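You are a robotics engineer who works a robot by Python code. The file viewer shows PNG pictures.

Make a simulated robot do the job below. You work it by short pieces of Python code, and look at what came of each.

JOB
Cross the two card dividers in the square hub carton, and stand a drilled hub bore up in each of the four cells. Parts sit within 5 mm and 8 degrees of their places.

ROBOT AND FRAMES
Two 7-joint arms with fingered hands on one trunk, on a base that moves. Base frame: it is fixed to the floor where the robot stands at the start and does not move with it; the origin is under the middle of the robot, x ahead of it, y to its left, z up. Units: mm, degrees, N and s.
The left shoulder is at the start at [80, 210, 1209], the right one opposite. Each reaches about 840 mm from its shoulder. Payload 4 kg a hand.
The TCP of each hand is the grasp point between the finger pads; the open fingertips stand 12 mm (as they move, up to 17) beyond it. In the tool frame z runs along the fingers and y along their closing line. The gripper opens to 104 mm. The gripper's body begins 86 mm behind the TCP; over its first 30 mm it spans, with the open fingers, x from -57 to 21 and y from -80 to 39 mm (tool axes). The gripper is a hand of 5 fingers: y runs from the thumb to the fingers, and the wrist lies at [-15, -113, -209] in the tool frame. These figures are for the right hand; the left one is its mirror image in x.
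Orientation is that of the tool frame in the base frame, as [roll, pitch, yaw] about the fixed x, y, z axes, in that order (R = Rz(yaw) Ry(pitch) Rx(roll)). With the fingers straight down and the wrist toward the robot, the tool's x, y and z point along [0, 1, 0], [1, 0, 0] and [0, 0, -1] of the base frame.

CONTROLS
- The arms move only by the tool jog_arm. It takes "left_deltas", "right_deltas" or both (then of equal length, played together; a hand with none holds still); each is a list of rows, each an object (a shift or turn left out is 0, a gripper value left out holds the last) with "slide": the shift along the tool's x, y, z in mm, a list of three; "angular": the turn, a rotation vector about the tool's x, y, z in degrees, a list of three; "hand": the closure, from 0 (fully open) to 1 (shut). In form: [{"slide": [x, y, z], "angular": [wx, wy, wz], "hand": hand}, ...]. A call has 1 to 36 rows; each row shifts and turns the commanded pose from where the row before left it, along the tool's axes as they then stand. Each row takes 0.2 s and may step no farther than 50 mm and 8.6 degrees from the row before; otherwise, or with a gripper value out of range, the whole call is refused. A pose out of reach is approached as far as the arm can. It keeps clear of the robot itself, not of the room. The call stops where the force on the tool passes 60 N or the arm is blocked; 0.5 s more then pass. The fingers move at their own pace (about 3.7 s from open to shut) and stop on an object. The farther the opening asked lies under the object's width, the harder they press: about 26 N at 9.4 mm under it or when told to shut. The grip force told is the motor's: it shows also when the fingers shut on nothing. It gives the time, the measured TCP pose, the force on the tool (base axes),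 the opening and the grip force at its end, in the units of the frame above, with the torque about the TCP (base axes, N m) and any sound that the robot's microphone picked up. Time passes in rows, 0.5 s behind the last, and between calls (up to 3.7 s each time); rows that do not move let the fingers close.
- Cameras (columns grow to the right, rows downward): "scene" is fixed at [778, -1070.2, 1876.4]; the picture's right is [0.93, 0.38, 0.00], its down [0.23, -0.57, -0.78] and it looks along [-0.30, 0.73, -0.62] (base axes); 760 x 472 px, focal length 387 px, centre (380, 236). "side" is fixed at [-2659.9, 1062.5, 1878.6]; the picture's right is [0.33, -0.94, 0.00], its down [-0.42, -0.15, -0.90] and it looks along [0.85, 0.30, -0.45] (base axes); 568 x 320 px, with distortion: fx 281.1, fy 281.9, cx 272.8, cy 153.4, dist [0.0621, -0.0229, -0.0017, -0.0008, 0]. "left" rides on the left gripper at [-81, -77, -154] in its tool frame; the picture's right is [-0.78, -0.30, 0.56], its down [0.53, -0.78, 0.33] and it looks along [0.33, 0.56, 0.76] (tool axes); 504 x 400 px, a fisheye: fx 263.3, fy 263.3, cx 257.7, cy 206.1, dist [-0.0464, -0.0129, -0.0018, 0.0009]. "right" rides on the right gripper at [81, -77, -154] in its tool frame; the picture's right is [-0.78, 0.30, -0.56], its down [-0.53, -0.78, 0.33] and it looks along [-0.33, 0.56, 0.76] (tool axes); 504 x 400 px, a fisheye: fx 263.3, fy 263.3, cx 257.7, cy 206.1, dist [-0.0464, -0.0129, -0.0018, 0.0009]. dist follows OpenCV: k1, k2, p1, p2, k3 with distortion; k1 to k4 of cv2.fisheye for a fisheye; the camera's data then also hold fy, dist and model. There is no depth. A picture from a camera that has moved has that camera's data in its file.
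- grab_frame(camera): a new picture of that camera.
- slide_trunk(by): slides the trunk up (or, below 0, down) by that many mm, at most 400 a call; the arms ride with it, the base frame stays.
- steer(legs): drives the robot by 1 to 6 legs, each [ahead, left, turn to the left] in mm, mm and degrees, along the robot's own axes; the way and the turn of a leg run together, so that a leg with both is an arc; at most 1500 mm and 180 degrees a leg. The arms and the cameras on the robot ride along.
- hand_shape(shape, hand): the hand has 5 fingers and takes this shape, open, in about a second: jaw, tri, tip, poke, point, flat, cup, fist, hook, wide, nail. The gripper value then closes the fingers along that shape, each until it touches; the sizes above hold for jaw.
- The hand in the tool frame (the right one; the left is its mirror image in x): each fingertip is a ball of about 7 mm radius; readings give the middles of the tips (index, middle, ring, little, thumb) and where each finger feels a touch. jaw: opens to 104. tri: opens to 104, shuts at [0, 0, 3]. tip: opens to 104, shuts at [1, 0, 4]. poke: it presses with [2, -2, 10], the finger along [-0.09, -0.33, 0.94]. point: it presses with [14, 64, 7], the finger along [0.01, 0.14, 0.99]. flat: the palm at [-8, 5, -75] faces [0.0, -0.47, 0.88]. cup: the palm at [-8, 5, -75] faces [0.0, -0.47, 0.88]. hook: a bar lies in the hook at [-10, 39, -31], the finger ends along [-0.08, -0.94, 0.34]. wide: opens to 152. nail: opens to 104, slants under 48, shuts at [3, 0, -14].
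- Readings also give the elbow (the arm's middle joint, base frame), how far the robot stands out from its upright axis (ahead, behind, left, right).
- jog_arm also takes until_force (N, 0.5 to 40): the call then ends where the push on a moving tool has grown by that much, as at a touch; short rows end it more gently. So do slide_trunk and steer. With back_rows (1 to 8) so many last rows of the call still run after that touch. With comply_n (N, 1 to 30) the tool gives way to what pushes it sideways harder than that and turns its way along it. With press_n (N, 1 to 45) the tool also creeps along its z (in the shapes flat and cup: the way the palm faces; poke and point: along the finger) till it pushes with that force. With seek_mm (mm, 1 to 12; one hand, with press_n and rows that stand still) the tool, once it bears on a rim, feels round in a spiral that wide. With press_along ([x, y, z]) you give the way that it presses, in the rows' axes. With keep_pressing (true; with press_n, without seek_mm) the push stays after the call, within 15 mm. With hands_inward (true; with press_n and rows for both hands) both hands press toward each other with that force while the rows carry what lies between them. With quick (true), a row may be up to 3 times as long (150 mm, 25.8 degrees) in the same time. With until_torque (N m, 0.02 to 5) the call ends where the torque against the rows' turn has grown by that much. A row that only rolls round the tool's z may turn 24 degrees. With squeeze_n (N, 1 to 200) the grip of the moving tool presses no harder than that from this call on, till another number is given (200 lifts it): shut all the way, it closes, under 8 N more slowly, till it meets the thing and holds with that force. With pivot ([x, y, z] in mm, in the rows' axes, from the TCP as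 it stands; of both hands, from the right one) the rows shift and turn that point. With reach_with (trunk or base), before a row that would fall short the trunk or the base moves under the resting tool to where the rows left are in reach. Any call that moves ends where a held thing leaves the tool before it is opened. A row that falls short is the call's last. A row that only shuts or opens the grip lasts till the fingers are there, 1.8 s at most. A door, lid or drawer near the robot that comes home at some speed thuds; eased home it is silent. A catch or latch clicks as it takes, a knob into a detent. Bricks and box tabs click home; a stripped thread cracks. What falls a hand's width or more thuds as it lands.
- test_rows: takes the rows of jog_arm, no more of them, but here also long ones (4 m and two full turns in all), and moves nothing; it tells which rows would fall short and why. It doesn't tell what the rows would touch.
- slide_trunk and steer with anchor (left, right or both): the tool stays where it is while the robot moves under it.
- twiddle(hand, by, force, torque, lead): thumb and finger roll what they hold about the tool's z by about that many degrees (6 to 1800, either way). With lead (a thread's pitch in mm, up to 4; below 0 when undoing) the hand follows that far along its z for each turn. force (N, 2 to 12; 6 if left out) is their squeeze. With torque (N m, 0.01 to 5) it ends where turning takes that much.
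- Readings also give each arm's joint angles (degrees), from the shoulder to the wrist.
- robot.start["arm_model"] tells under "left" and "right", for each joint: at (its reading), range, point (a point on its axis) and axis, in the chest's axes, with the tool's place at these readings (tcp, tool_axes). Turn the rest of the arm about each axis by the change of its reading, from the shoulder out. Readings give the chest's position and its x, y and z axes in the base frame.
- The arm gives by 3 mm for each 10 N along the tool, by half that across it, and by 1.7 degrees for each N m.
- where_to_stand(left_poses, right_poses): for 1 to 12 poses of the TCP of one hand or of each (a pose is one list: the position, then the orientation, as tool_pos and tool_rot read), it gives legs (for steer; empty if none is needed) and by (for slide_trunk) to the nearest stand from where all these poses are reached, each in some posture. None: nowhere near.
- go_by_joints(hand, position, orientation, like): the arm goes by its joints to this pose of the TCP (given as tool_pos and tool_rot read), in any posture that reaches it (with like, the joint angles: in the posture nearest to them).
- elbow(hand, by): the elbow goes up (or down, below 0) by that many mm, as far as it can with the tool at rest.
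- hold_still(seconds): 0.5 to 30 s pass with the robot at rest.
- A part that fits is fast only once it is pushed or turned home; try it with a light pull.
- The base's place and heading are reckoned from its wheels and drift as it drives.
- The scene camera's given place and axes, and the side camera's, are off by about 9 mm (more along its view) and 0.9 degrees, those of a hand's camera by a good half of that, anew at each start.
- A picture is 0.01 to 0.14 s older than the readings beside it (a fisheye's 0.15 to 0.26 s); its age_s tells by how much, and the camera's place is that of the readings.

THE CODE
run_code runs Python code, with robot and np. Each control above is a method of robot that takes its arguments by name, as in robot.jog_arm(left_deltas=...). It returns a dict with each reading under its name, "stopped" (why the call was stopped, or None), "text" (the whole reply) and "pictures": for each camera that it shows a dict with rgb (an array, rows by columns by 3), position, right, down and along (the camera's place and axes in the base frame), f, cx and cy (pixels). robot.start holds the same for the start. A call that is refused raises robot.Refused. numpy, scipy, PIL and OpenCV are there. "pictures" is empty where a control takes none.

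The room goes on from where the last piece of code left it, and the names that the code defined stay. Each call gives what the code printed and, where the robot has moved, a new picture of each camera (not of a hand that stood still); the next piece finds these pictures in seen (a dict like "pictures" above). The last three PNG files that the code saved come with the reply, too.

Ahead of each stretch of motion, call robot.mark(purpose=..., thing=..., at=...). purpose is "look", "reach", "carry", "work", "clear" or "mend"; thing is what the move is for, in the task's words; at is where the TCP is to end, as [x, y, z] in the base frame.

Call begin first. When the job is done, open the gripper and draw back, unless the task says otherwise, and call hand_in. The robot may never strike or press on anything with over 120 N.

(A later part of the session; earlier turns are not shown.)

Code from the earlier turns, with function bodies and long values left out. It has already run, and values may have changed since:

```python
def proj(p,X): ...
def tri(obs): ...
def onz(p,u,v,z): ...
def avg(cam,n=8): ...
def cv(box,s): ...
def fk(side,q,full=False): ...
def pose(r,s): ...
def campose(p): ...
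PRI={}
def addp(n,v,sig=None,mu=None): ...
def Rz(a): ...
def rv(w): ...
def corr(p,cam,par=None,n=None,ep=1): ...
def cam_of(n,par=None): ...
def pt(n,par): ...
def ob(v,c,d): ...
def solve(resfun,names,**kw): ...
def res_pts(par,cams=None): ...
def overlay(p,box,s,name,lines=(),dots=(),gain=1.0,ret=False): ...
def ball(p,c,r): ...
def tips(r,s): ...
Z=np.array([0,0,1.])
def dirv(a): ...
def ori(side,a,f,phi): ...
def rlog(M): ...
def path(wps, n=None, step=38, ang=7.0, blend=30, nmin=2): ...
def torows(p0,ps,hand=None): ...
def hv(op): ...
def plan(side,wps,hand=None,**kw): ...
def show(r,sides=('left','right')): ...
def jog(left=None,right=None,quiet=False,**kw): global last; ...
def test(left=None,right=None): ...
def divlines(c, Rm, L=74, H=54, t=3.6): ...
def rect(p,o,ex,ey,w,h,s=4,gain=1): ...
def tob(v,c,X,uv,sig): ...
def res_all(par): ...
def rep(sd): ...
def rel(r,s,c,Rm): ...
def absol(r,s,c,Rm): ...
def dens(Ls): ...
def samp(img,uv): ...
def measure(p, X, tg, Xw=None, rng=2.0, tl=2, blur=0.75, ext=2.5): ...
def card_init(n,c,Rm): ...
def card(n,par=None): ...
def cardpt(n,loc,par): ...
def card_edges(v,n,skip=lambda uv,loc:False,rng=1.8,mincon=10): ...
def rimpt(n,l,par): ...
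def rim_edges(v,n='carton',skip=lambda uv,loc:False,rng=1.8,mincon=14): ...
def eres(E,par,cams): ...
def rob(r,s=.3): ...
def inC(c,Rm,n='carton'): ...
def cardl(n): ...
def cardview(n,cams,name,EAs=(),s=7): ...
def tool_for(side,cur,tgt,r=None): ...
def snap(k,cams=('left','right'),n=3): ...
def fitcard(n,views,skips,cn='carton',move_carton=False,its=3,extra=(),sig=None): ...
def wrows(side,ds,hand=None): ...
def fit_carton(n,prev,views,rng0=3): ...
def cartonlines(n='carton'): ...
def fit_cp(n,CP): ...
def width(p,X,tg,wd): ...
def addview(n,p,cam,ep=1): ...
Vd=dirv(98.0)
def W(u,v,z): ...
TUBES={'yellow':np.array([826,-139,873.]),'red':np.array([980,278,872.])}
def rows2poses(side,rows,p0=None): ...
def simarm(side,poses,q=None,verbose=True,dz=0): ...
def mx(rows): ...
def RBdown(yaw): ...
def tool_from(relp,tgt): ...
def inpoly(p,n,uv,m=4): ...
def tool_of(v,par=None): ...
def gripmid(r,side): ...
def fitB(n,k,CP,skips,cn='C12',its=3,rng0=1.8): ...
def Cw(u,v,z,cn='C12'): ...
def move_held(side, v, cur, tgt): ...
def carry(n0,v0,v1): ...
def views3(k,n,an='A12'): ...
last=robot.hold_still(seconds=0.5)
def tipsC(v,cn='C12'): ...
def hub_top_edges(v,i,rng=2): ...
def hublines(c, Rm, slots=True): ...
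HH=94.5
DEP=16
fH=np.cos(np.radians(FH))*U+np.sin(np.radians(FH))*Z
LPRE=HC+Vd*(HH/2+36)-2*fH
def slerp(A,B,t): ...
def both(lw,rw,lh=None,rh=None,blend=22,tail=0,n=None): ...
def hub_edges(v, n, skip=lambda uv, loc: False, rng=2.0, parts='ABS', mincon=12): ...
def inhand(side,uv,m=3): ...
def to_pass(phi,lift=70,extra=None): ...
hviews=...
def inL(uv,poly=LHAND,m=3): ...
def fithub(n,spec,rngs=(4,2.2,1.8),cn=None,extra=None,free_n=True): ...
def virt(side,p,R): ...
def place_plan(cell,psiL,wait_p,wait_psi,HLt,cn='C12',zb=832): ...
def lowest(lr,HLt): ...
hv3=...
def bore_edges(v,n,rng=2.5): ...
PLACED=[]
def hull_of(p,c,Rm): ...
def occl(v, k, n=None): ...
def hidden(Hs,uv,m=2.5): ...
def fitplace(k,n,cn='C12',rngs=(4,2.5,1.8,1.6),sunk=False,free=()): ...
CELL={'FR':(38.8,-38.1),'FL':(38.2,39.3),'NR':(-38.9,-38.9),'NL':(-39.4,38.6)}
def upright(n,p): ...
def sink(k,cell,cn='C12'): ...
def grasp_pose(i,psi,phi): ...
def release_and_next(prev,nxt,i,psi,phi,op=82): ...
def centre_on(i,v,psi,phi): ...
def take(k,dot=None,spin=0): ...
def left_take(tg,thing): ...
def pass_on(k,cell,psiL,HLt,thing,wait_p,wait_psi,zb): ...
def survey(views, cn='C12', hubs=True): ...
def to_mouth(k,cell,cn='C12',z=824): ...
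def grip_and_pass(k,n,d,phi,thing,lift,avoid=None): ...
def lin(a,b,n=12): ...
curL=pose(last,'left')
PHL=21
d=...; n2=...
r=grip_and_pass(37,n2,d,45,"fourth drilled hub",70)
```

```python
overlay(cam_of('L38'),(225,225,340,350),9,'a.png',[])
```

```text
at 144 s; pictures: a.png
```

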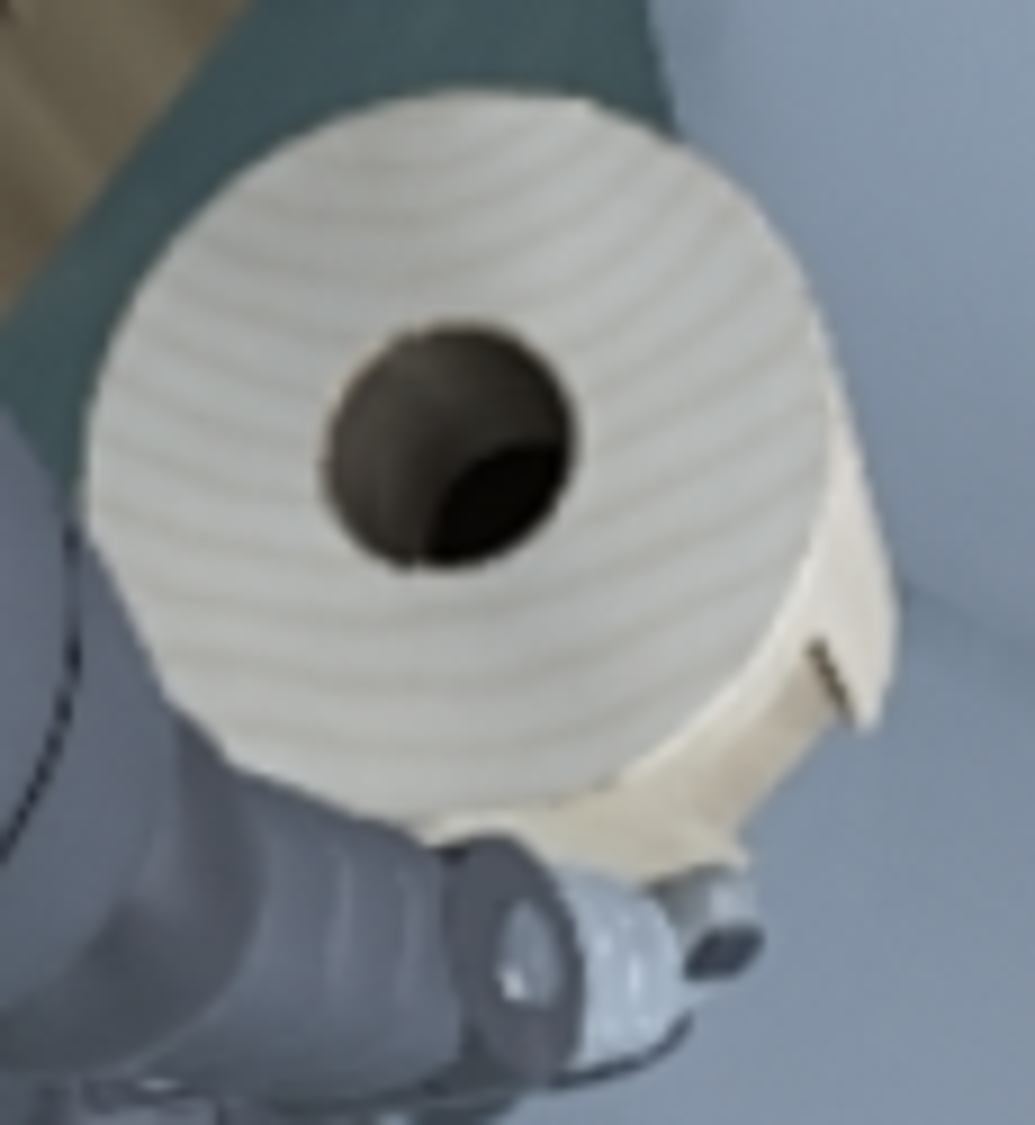

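```python
c0,R0=card('H38');card_init('G38',c0,R0);n='G38';PRI[n]=(np.zeros(6),np.array([6,6,5,5,5,4]));vl='L38'
p=cam_of(vl)
cands=[34.9*dirv(a+s) for a in (0,120,240) for s in (-16.7,16.7)]
obs=np.array([[320.9,305.4],[307.6,319.8]])
uvc=proj(p,np.array([c0+R0@x for x in cands]));loc=np.array([cands[np.argmin(np.linalg.norm(uvc-o,axis=1))] for o in obs]);print(uvc.round(1))
for rg in (2,2,1.8):
    EB=bore_edges(vl,n)
    def ex(par):
        c,Rm=card(n,par)
        return np.r_[rob(eres(EB,par,{vl:p})),((proj(p,c+loc@Rm.T)-obs)/.5).ravel()]
    fithub(n,[(vl,'ABS',lambda uv,l:inL(uv))],rngs=(rg,),extra=ex,free_n=False)
c1,R1=card(n);print(c1-c0,(c1-HH*R1[:,2])-(c0-HH*R0[:,2]),rlog(R0.T@R1))
overlay(p,(225,225,340,350),9,'a.png',hublines(c1,R1))
overlay(cam_of('R38'),(190,180,330,320),7,'b.png',hublines(c1,R1))
```

```text
[[318.1 307.1]
 [306.  320.4]
 [265.2 312.2]
 [260.9 296.5]
 [288.7 267.1]
 [305.2 269.7]]
[('L38', 34, 0.13)]
G38 [ 1.36 -3.25 -1.05  2.17  0.57  1.24] [0.42 0.73 0.6  0.47 0.3  1.28]
[('L38', 42, 0.12)]
G38 [ 1.39 -2.87 -0.94  1.91  0.64  0.68] [0.41 0.46 0.63 0.29 0.28 0.92]
[('L38', 42, 0.14)]
G38 [ 1.4  -2.9  -0.92  1.94  0.65  0.72] [0.4  0.44 0.57 0.28 0.27 0.91]
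[2.51 1.3  1.79] [-0.46  0.8   0.26] [1.94 0.65 0.72]
at 144 s; pictures: a.png, b.png
```

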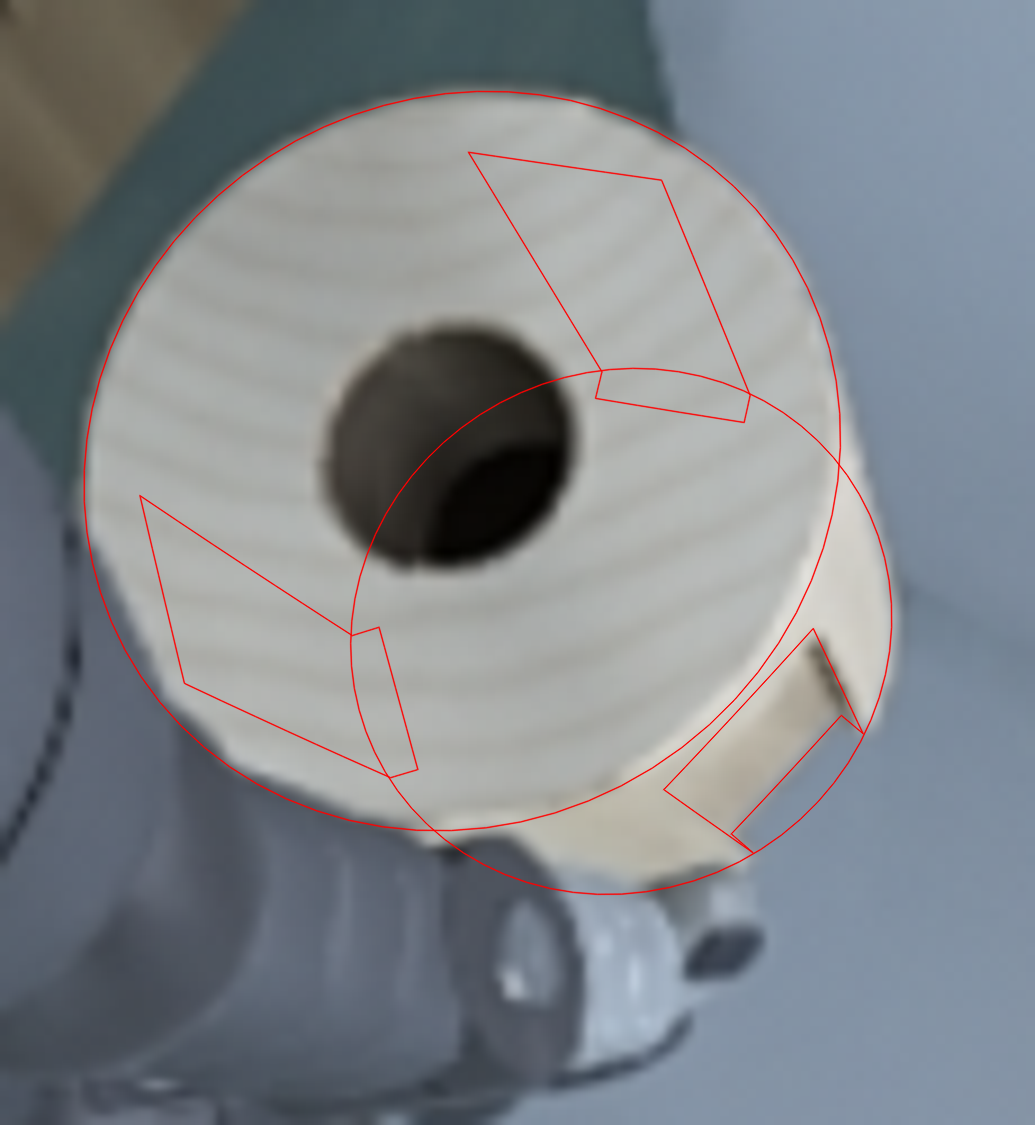

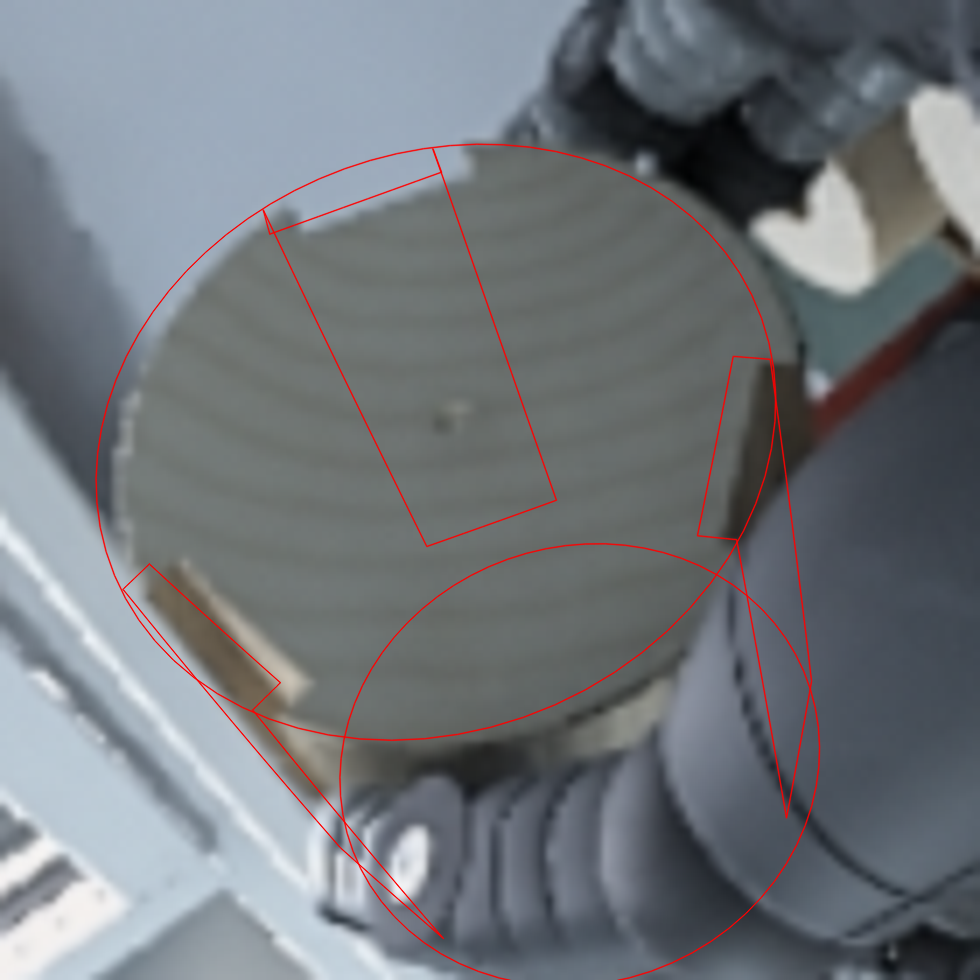

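```python
c,Rm=card('G38');a=Rm[:,2];f=fH-a*(a@fH);f/=np.linalg.norm(f);TG=ori('left',a,f,PHL)
pG=c-a*(HH-DEP)-1.5*f+2.9*TG[:,1];t,T=tool_of('L38');p_,R_=pose(last,'left')
print('move',np.array([(pG-t)@x for x in (fH,TG[:,1],Vd)]),rlog(T.T@TG))
tg=(p_+R_@T.T@(pG-t),R_@T.T@TG);HL_t=(TG.T@(c-pG),TG.T@Rm)
r=left_take(tg,"fourth drilled hub")
```

```text
move [  2.23   2.41 -49.79] [-0.57 -2.35  0.04]
None 62.7 [[-7.8, 31.4, 4.0], [7.8, 29.8, 4.2], None, None, [-0.6, -38.3, 3.1]] [-1.2, 0.7, -0.1] [-0.2, 0.6, -2.2]
at 147 s; pictures: scene, left, side
```

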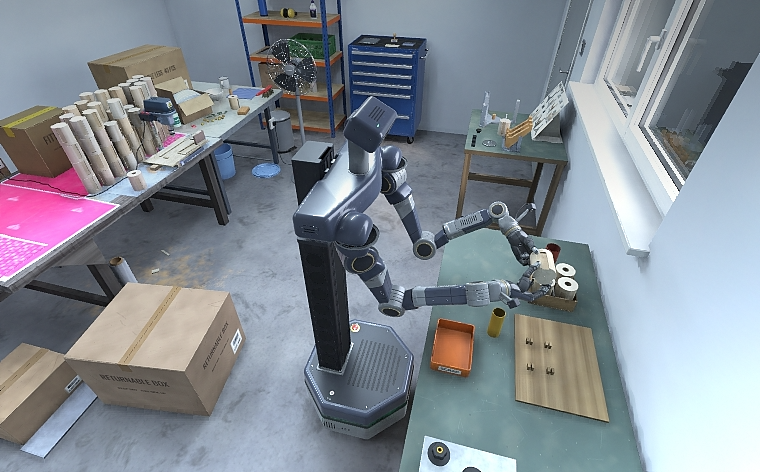

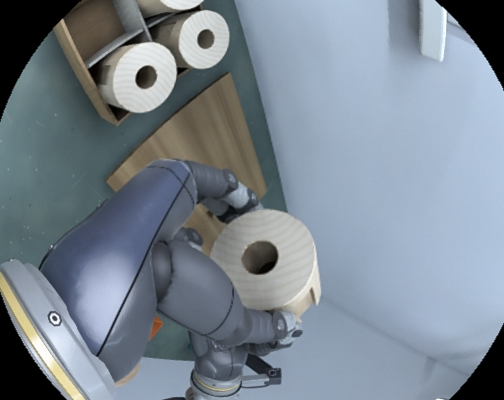

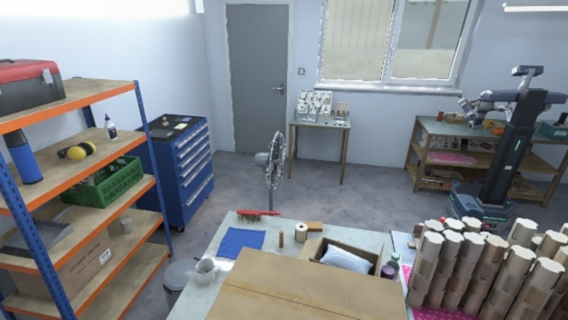

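```python
for wp,wpsi in [([880,-165,1000],50),([860,-165,1010],40),([900,-165,990],45)]:
    print('==',wp,wpsi)
    lr,rr,ok,pL=place_plan('NL',-35,wp,wpsi,HL_t,zb=868)
    pe,Re=rows2poses('right',rr)[-1];print('cam',inC(virt('right',pe,Re)['position'],np.eye(3),'C12')[0])
lowest(lr,HL_t)
```

```text
== [880, -165, 1000] 50
[[145. 323.]
 [103. 323.]]
(17, np.float64(24.6), np.float64(7.0)) (17, np.float64(20.1), np.float64(4.8))
left err 0.0 tube clr 133 elbow z 903 wrist z 1058 
  min [-14.  38. -15.  67.  -7. -94.  61.] max [  4.  59.  25.  83.  43. -78.  90.] end [  4.  56. -15.  67.  -7. -85.  61.]
right err 0.0 tube clr 75 elbow z 877 wrist z 1021 
  min [-33.  28.  21.  94.   6. -89.  77.] max [-17.  32.  38. 110.  39. -55. 106.] end [-17.  32.  21. 110.   6. -89.  77.]
every row is in reach
cam [-224.54 -350.72 1162.95]
== [860, -165, 1010] 40
[[147. 331.]
 [107. 335.]]
(17, np.float64(24.6), np.float64(7.0)) (17, np.float64(20.0), np.float64(4.8))
left err 0.0 tube clr 133 elbow z 903 wrist z 1058 
  min [-14.  38. -15.  67.  -7. -94.  61.] max [  4.  59.  25.  83.  43. -78.  90.] end [  4.  56. -15.  67.  -7. -85.  61.]
right err 0.0 tube clr 75 elbow z 877 wrist z 1021 
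  min [-33.  28.  20.  94.  -4. -94.  85.] max [-21.  32.  38. 115.  39. -55. 106.] end [-21.  32.  20. 115.  -4. -94.  85.]
every row is in reach
cam [-245.76 -339.67 1175.6 ]
== [900, -165, 990] 45
[[146. 342.]
 [103. 345.]]
(17, np.float64(24.6), np.float64(7.0)) (17, np.float64(20.0), np.float64(4.8))
left err 0.0 tube clr 133 elbow z 903 wrist z 1058 
  min [-14.  38. -15.  67.  -7. -94.  61.] max [  4.  59.  25.  83.  43. -78.  90.] end [  4.  56. -15.  67.  -7. -85.  61.]
right err 0.0 tube clr 75 elbow z 877 wrist z 1021 
  min [-33.  28.  21.  94.   2. -86.  80.] max [-18.  33.  38. 106.  39. -55. 106.] end [-18.  33.  21. 106.   2. -86.  80.]
every row is in reach
cam [-205.44 -348.1  1154.3 ]
[[ -90.  -88.  -85.  -82.  -78.  -75.  -71.  -68.  -64.  -61.  -57.  -53.  -48.  -42.  -39.  -39.  -39.]
 [-190. -171. -158. -143. -128. -111.  -93.  -74.  -55.  -35.  -14.    7.   26.   35.   39.   39.   39.]
 [ 984.  975.  964.  954.  945.  936.  929.  923.  917.  913.  911.  909.  901.  880.  868.  868.  868.]]
at 147 s; pictures: scene, side
```

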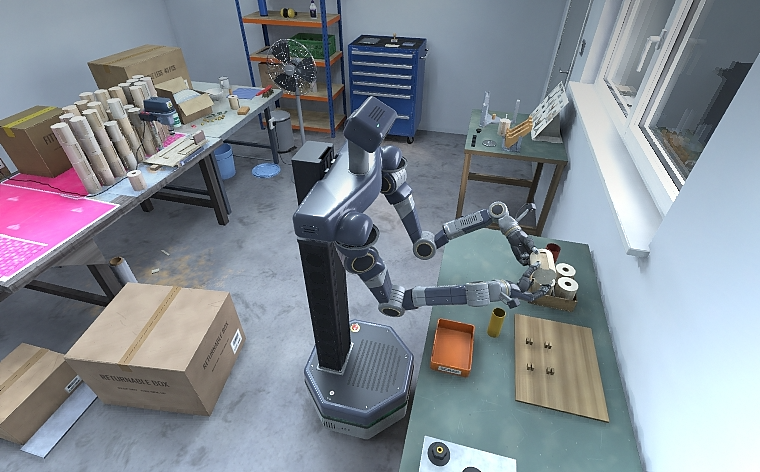

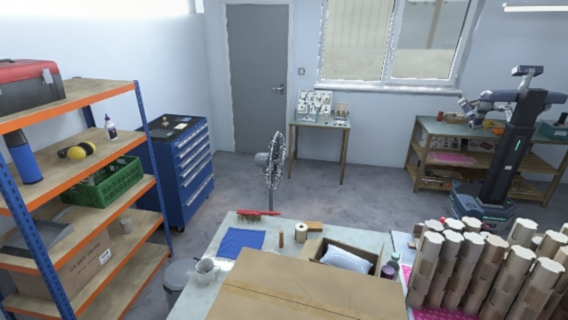

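```python
r=pass_on(39,'NL',-35,HL_t,"fourth drilled hub",[880,-165,998],54,868)
```

```text
None [[-8.6, 31.3, 3.6], [7.9, 31.5, 3.8], None, None, [-0.3, -38.0, 2.1]] 62.4
[[144. 316.]
 [102. 315.]]
(17, np.float64(24.5), np.float64(7.0)) (17, np.float64(20.3), np.float64(4.9))
left err 0.0 tube clr 133 elbow z 902 wrist z 1057 
  min [-14.  38. -15.  67.  -8. -94.  60.] max [  4.  59.  25.  83.  43. -78.  90.] end [  4.  56. -15.  67.  -8. -85.  61.]
right err 0.0 tube clr 75 elbow z 877 wrist z 1020 
  min [-33.  28.  22.  94.   9. -89.  74.] max [-16.  32.  38. 109.  39. -55. 106.] end [-16.  32.  22. 109.   9. -89.  74.]
every row is in reach
[[ -90.  -89.  -85.  -82.  -78.  -75.  -72.  -68.  -64.  -61.  -57.  -53.  -48.  -42.  -39.  -39.  -39.]
 [-190. -171. -158. -143. -127. -111.  -93.  -74.  -55.  -35.  -14.    8.   26.   35.   39.   39.   39.]
 [ 982.  973.  963.  953.  943.  935.  928.  922.  917.  913.  910.  909.  901.  880.  868.  868.  868.]]
None [3.5, 55.6, -13.8, 67.3, -7.7, -84.7, 60.4] 62.4
[('L39', 30, 0.2), ('L39', 3, 0.2), ('R39', 54, 0.2), ('R39', 15, 0.14), ('S39', 28, 0.1), ('L39', 24, 0.14)]
H39 [ 1.8   1.64 -1.01 -0.51  0.87  0.  ] [0.8  0.54 0.55 0.34 0.35 0.01]
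borer [11.7] [0.08]
n_L39 [-1.31  0.71 -1.21 -0.05 -0.04  0.02] [0.53 0.53 0.58 0.11 0.11 0.11]
n_R39 [-0.74  0.65  0.07 -0.09 -0.05 -0.02] [0.74 0.76 0.85 0.09 0.09 0.11]
bottom [-37.87  35.61 868.89] top [-36.77  37.43 963.35] lean deg [0.67 1.1 ]
at 152 s; pictures: scene, right, left, side, a.png, b.png, c.png
```

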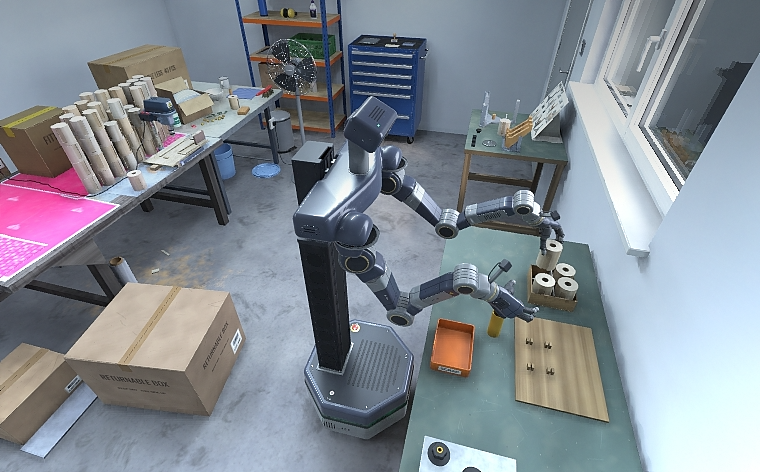

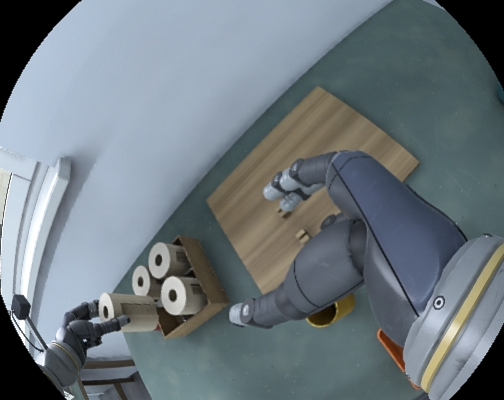

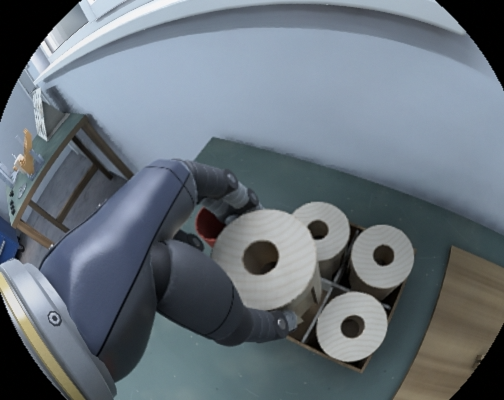

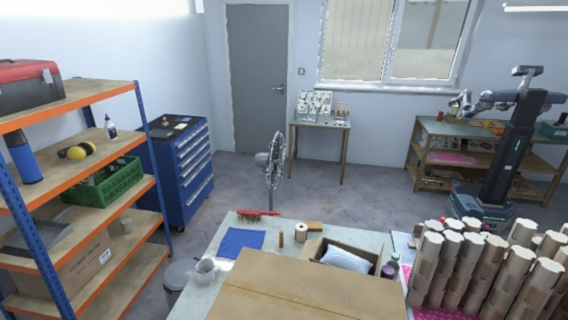

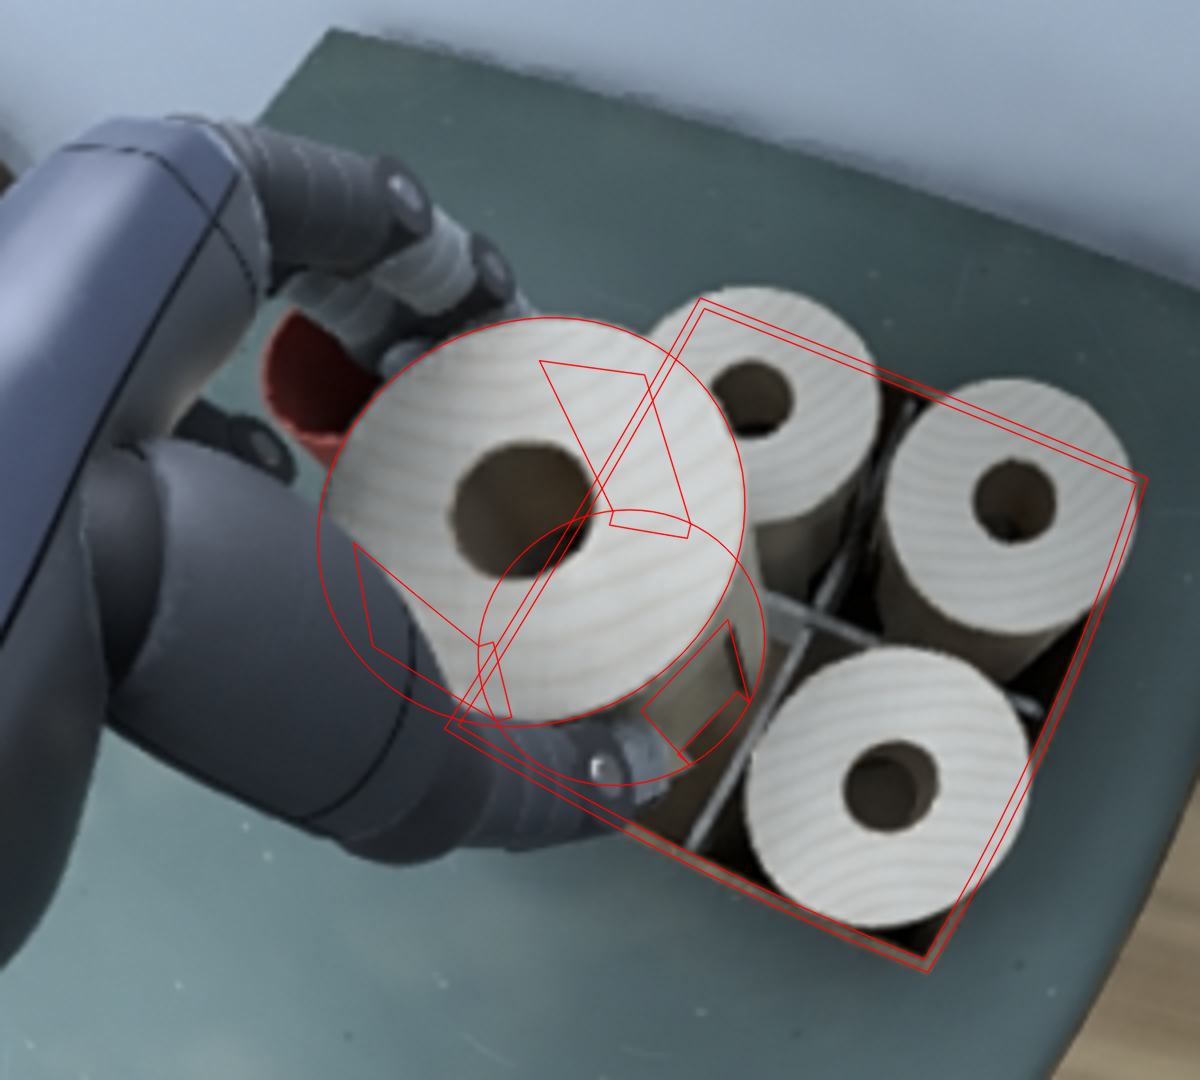

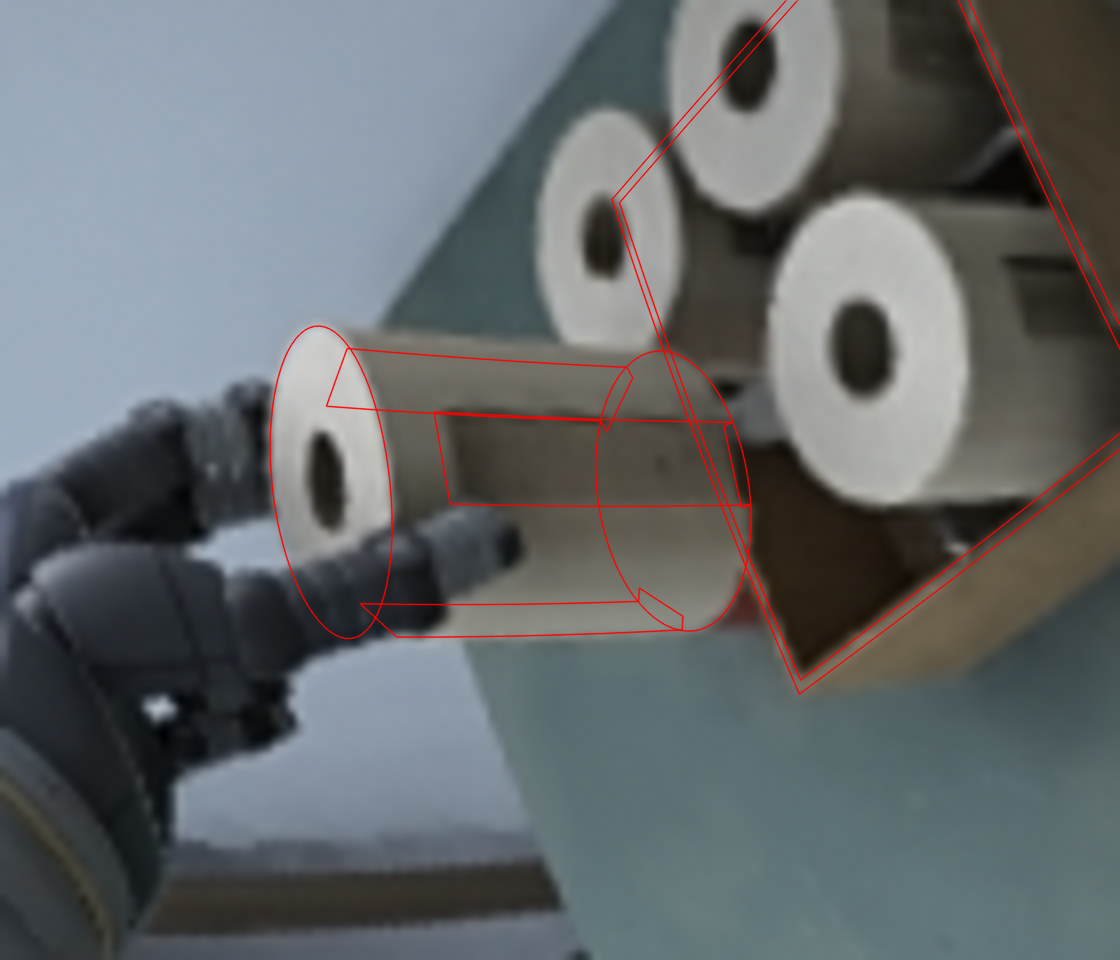

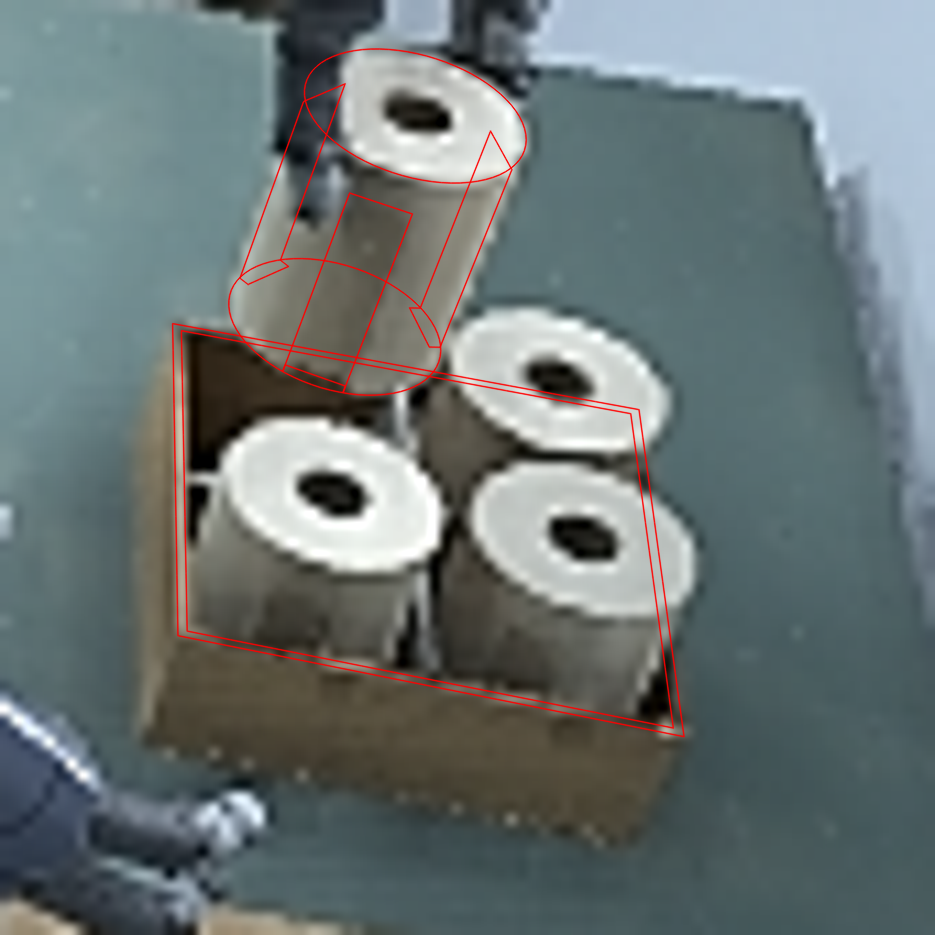

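```python
to_mouth(39,'NL'); hv3(40,'H40'); print(tipsC('L40').round(1))
```

```text
None [0.7, 0.17, -0.19]
[('L40', 28, 0.18), ('L40', 5, 0.05), ('R40', 48, 0.09), ('R40', 10, 0.09), ('S40', 24, 0.12), ('L40', 24, 0.13)]
H40 [-1.81  2.14 -0.44 -0.25 -0.59 -0.  ] [0.85 0.7  0.53 0.38 0.38 0.01]
borer [11.73] [0.08]
n_L40 [-1.46  0.1  -0.98 -0.02 -0.07  0.05] [0.51 0.55 0.51 0.11 0.11 0.11]
n_R40 [-0.95  0.7  -0.13 -0.08 -0.1  -0.01] [0.74 0.77 0.88 0.09 0.09 0.11]
bottom [-40.48  40.21 823.21] top [-40.72  39.2  917.7 ] lean deg [-0.15 -0.61]
[[ -9.9  63.3 903. ]
 [-22.5  73.2 896.4]
 [-79.4  68.7 954.3]
 [-90.7  77.  955.3]
 [-68.1   9.8 899. ]]
at 153 s; pictures: scene, left, side, a.png, b.png, c.png
```

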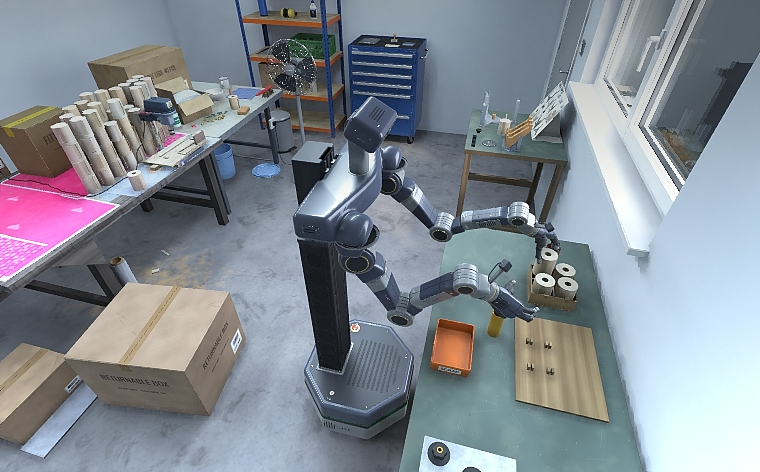

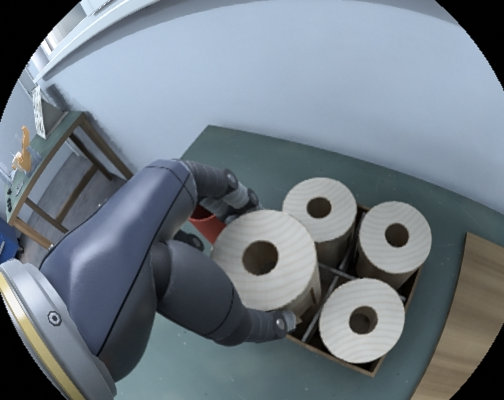

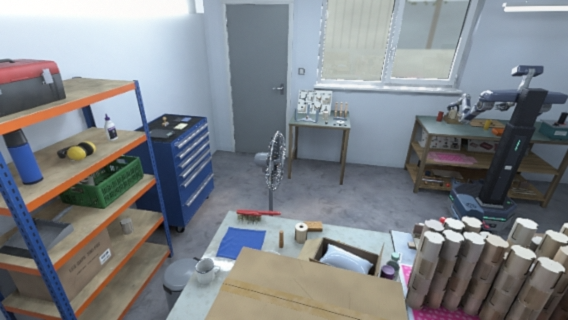

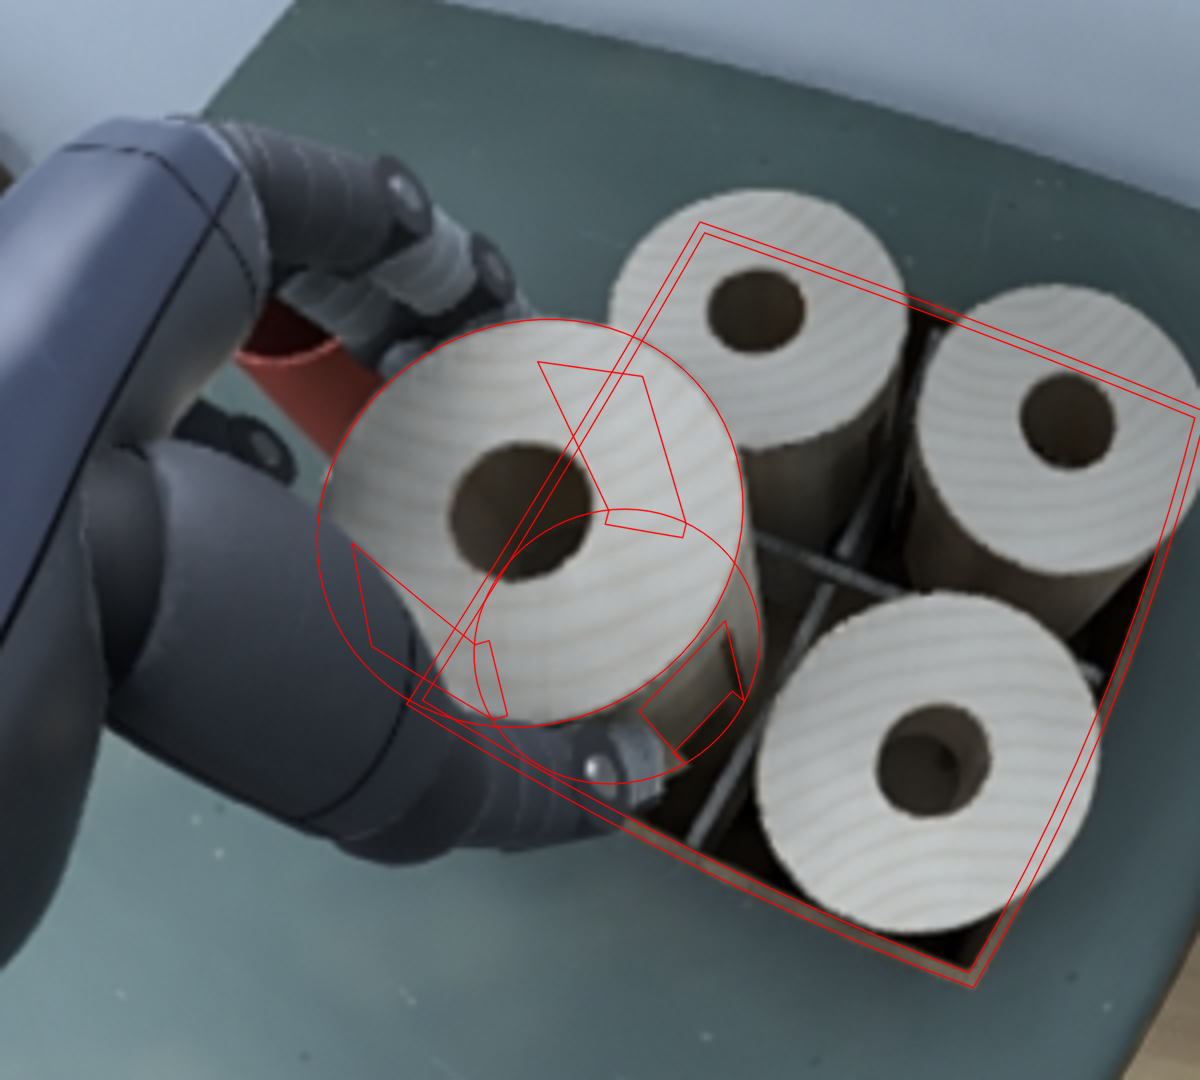

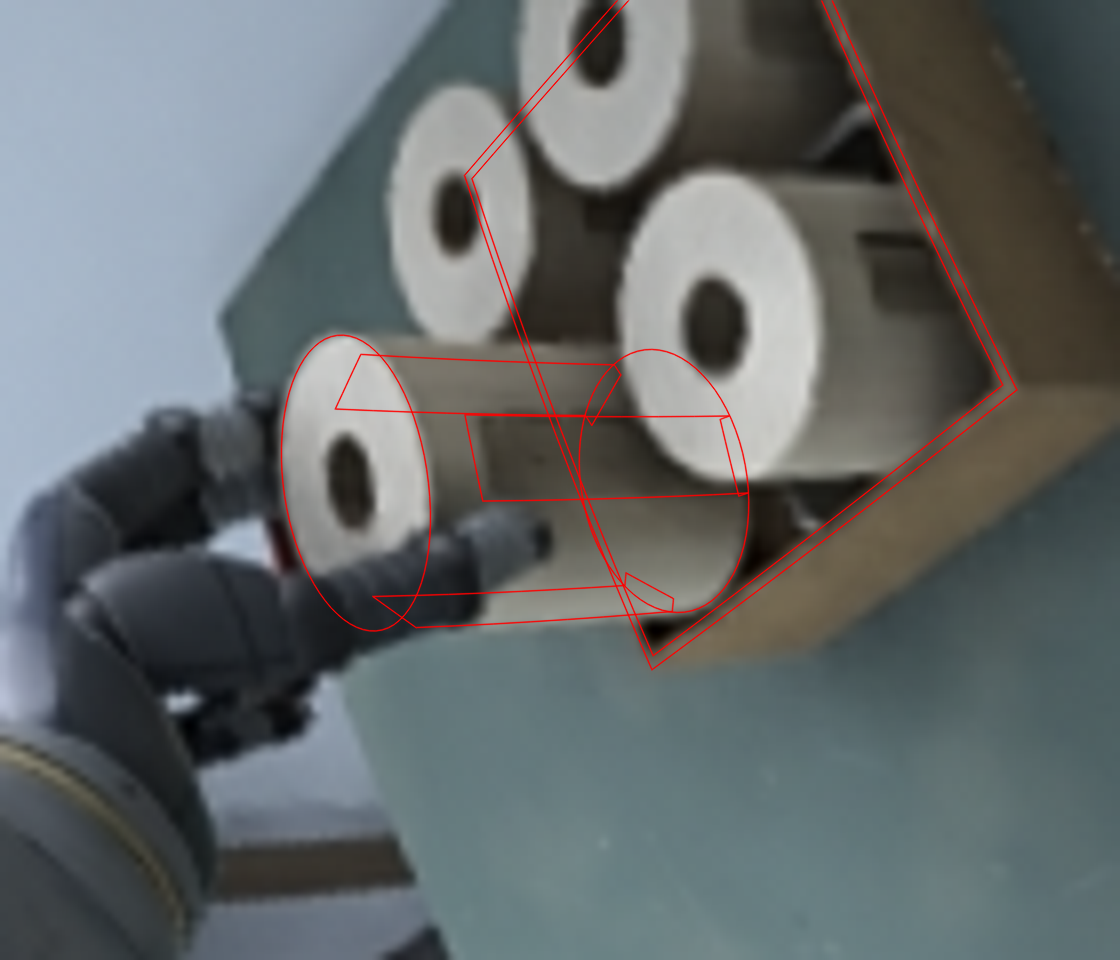

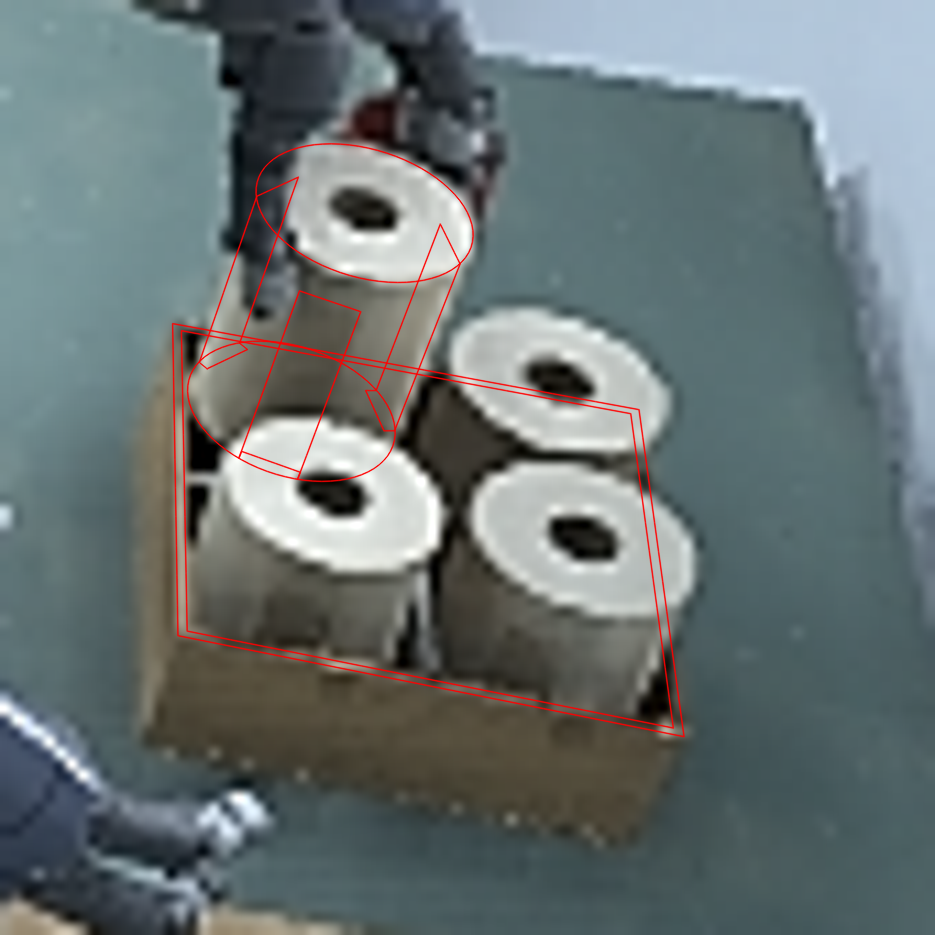

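```python
e=sink(40,'NL');print(e)
snap(41,('left','right','scene')); card_init('H41',*carry('H40','L40','L41')); hv3(41,'H41')
print(inC(*card('H41'),'C12')[0]);print(tipsC('L41').round(1))
```

```text
None [0.7, 0.1, -0.2] sank 59.10000000000002 of 57.40536067518599 60.5
1.694639324814034
[-37.81  38.32 764.32]
[[ -7.4  61.4 844.2]
 [-20.   71.3 837.6]
 [-77.   66.8 895.3]
 [-88.4  75.  896.3]
 [-65.6   7.8 840.1]]
at 157 s; pictures: scene, left, side, a.png, b.png, c.png
```

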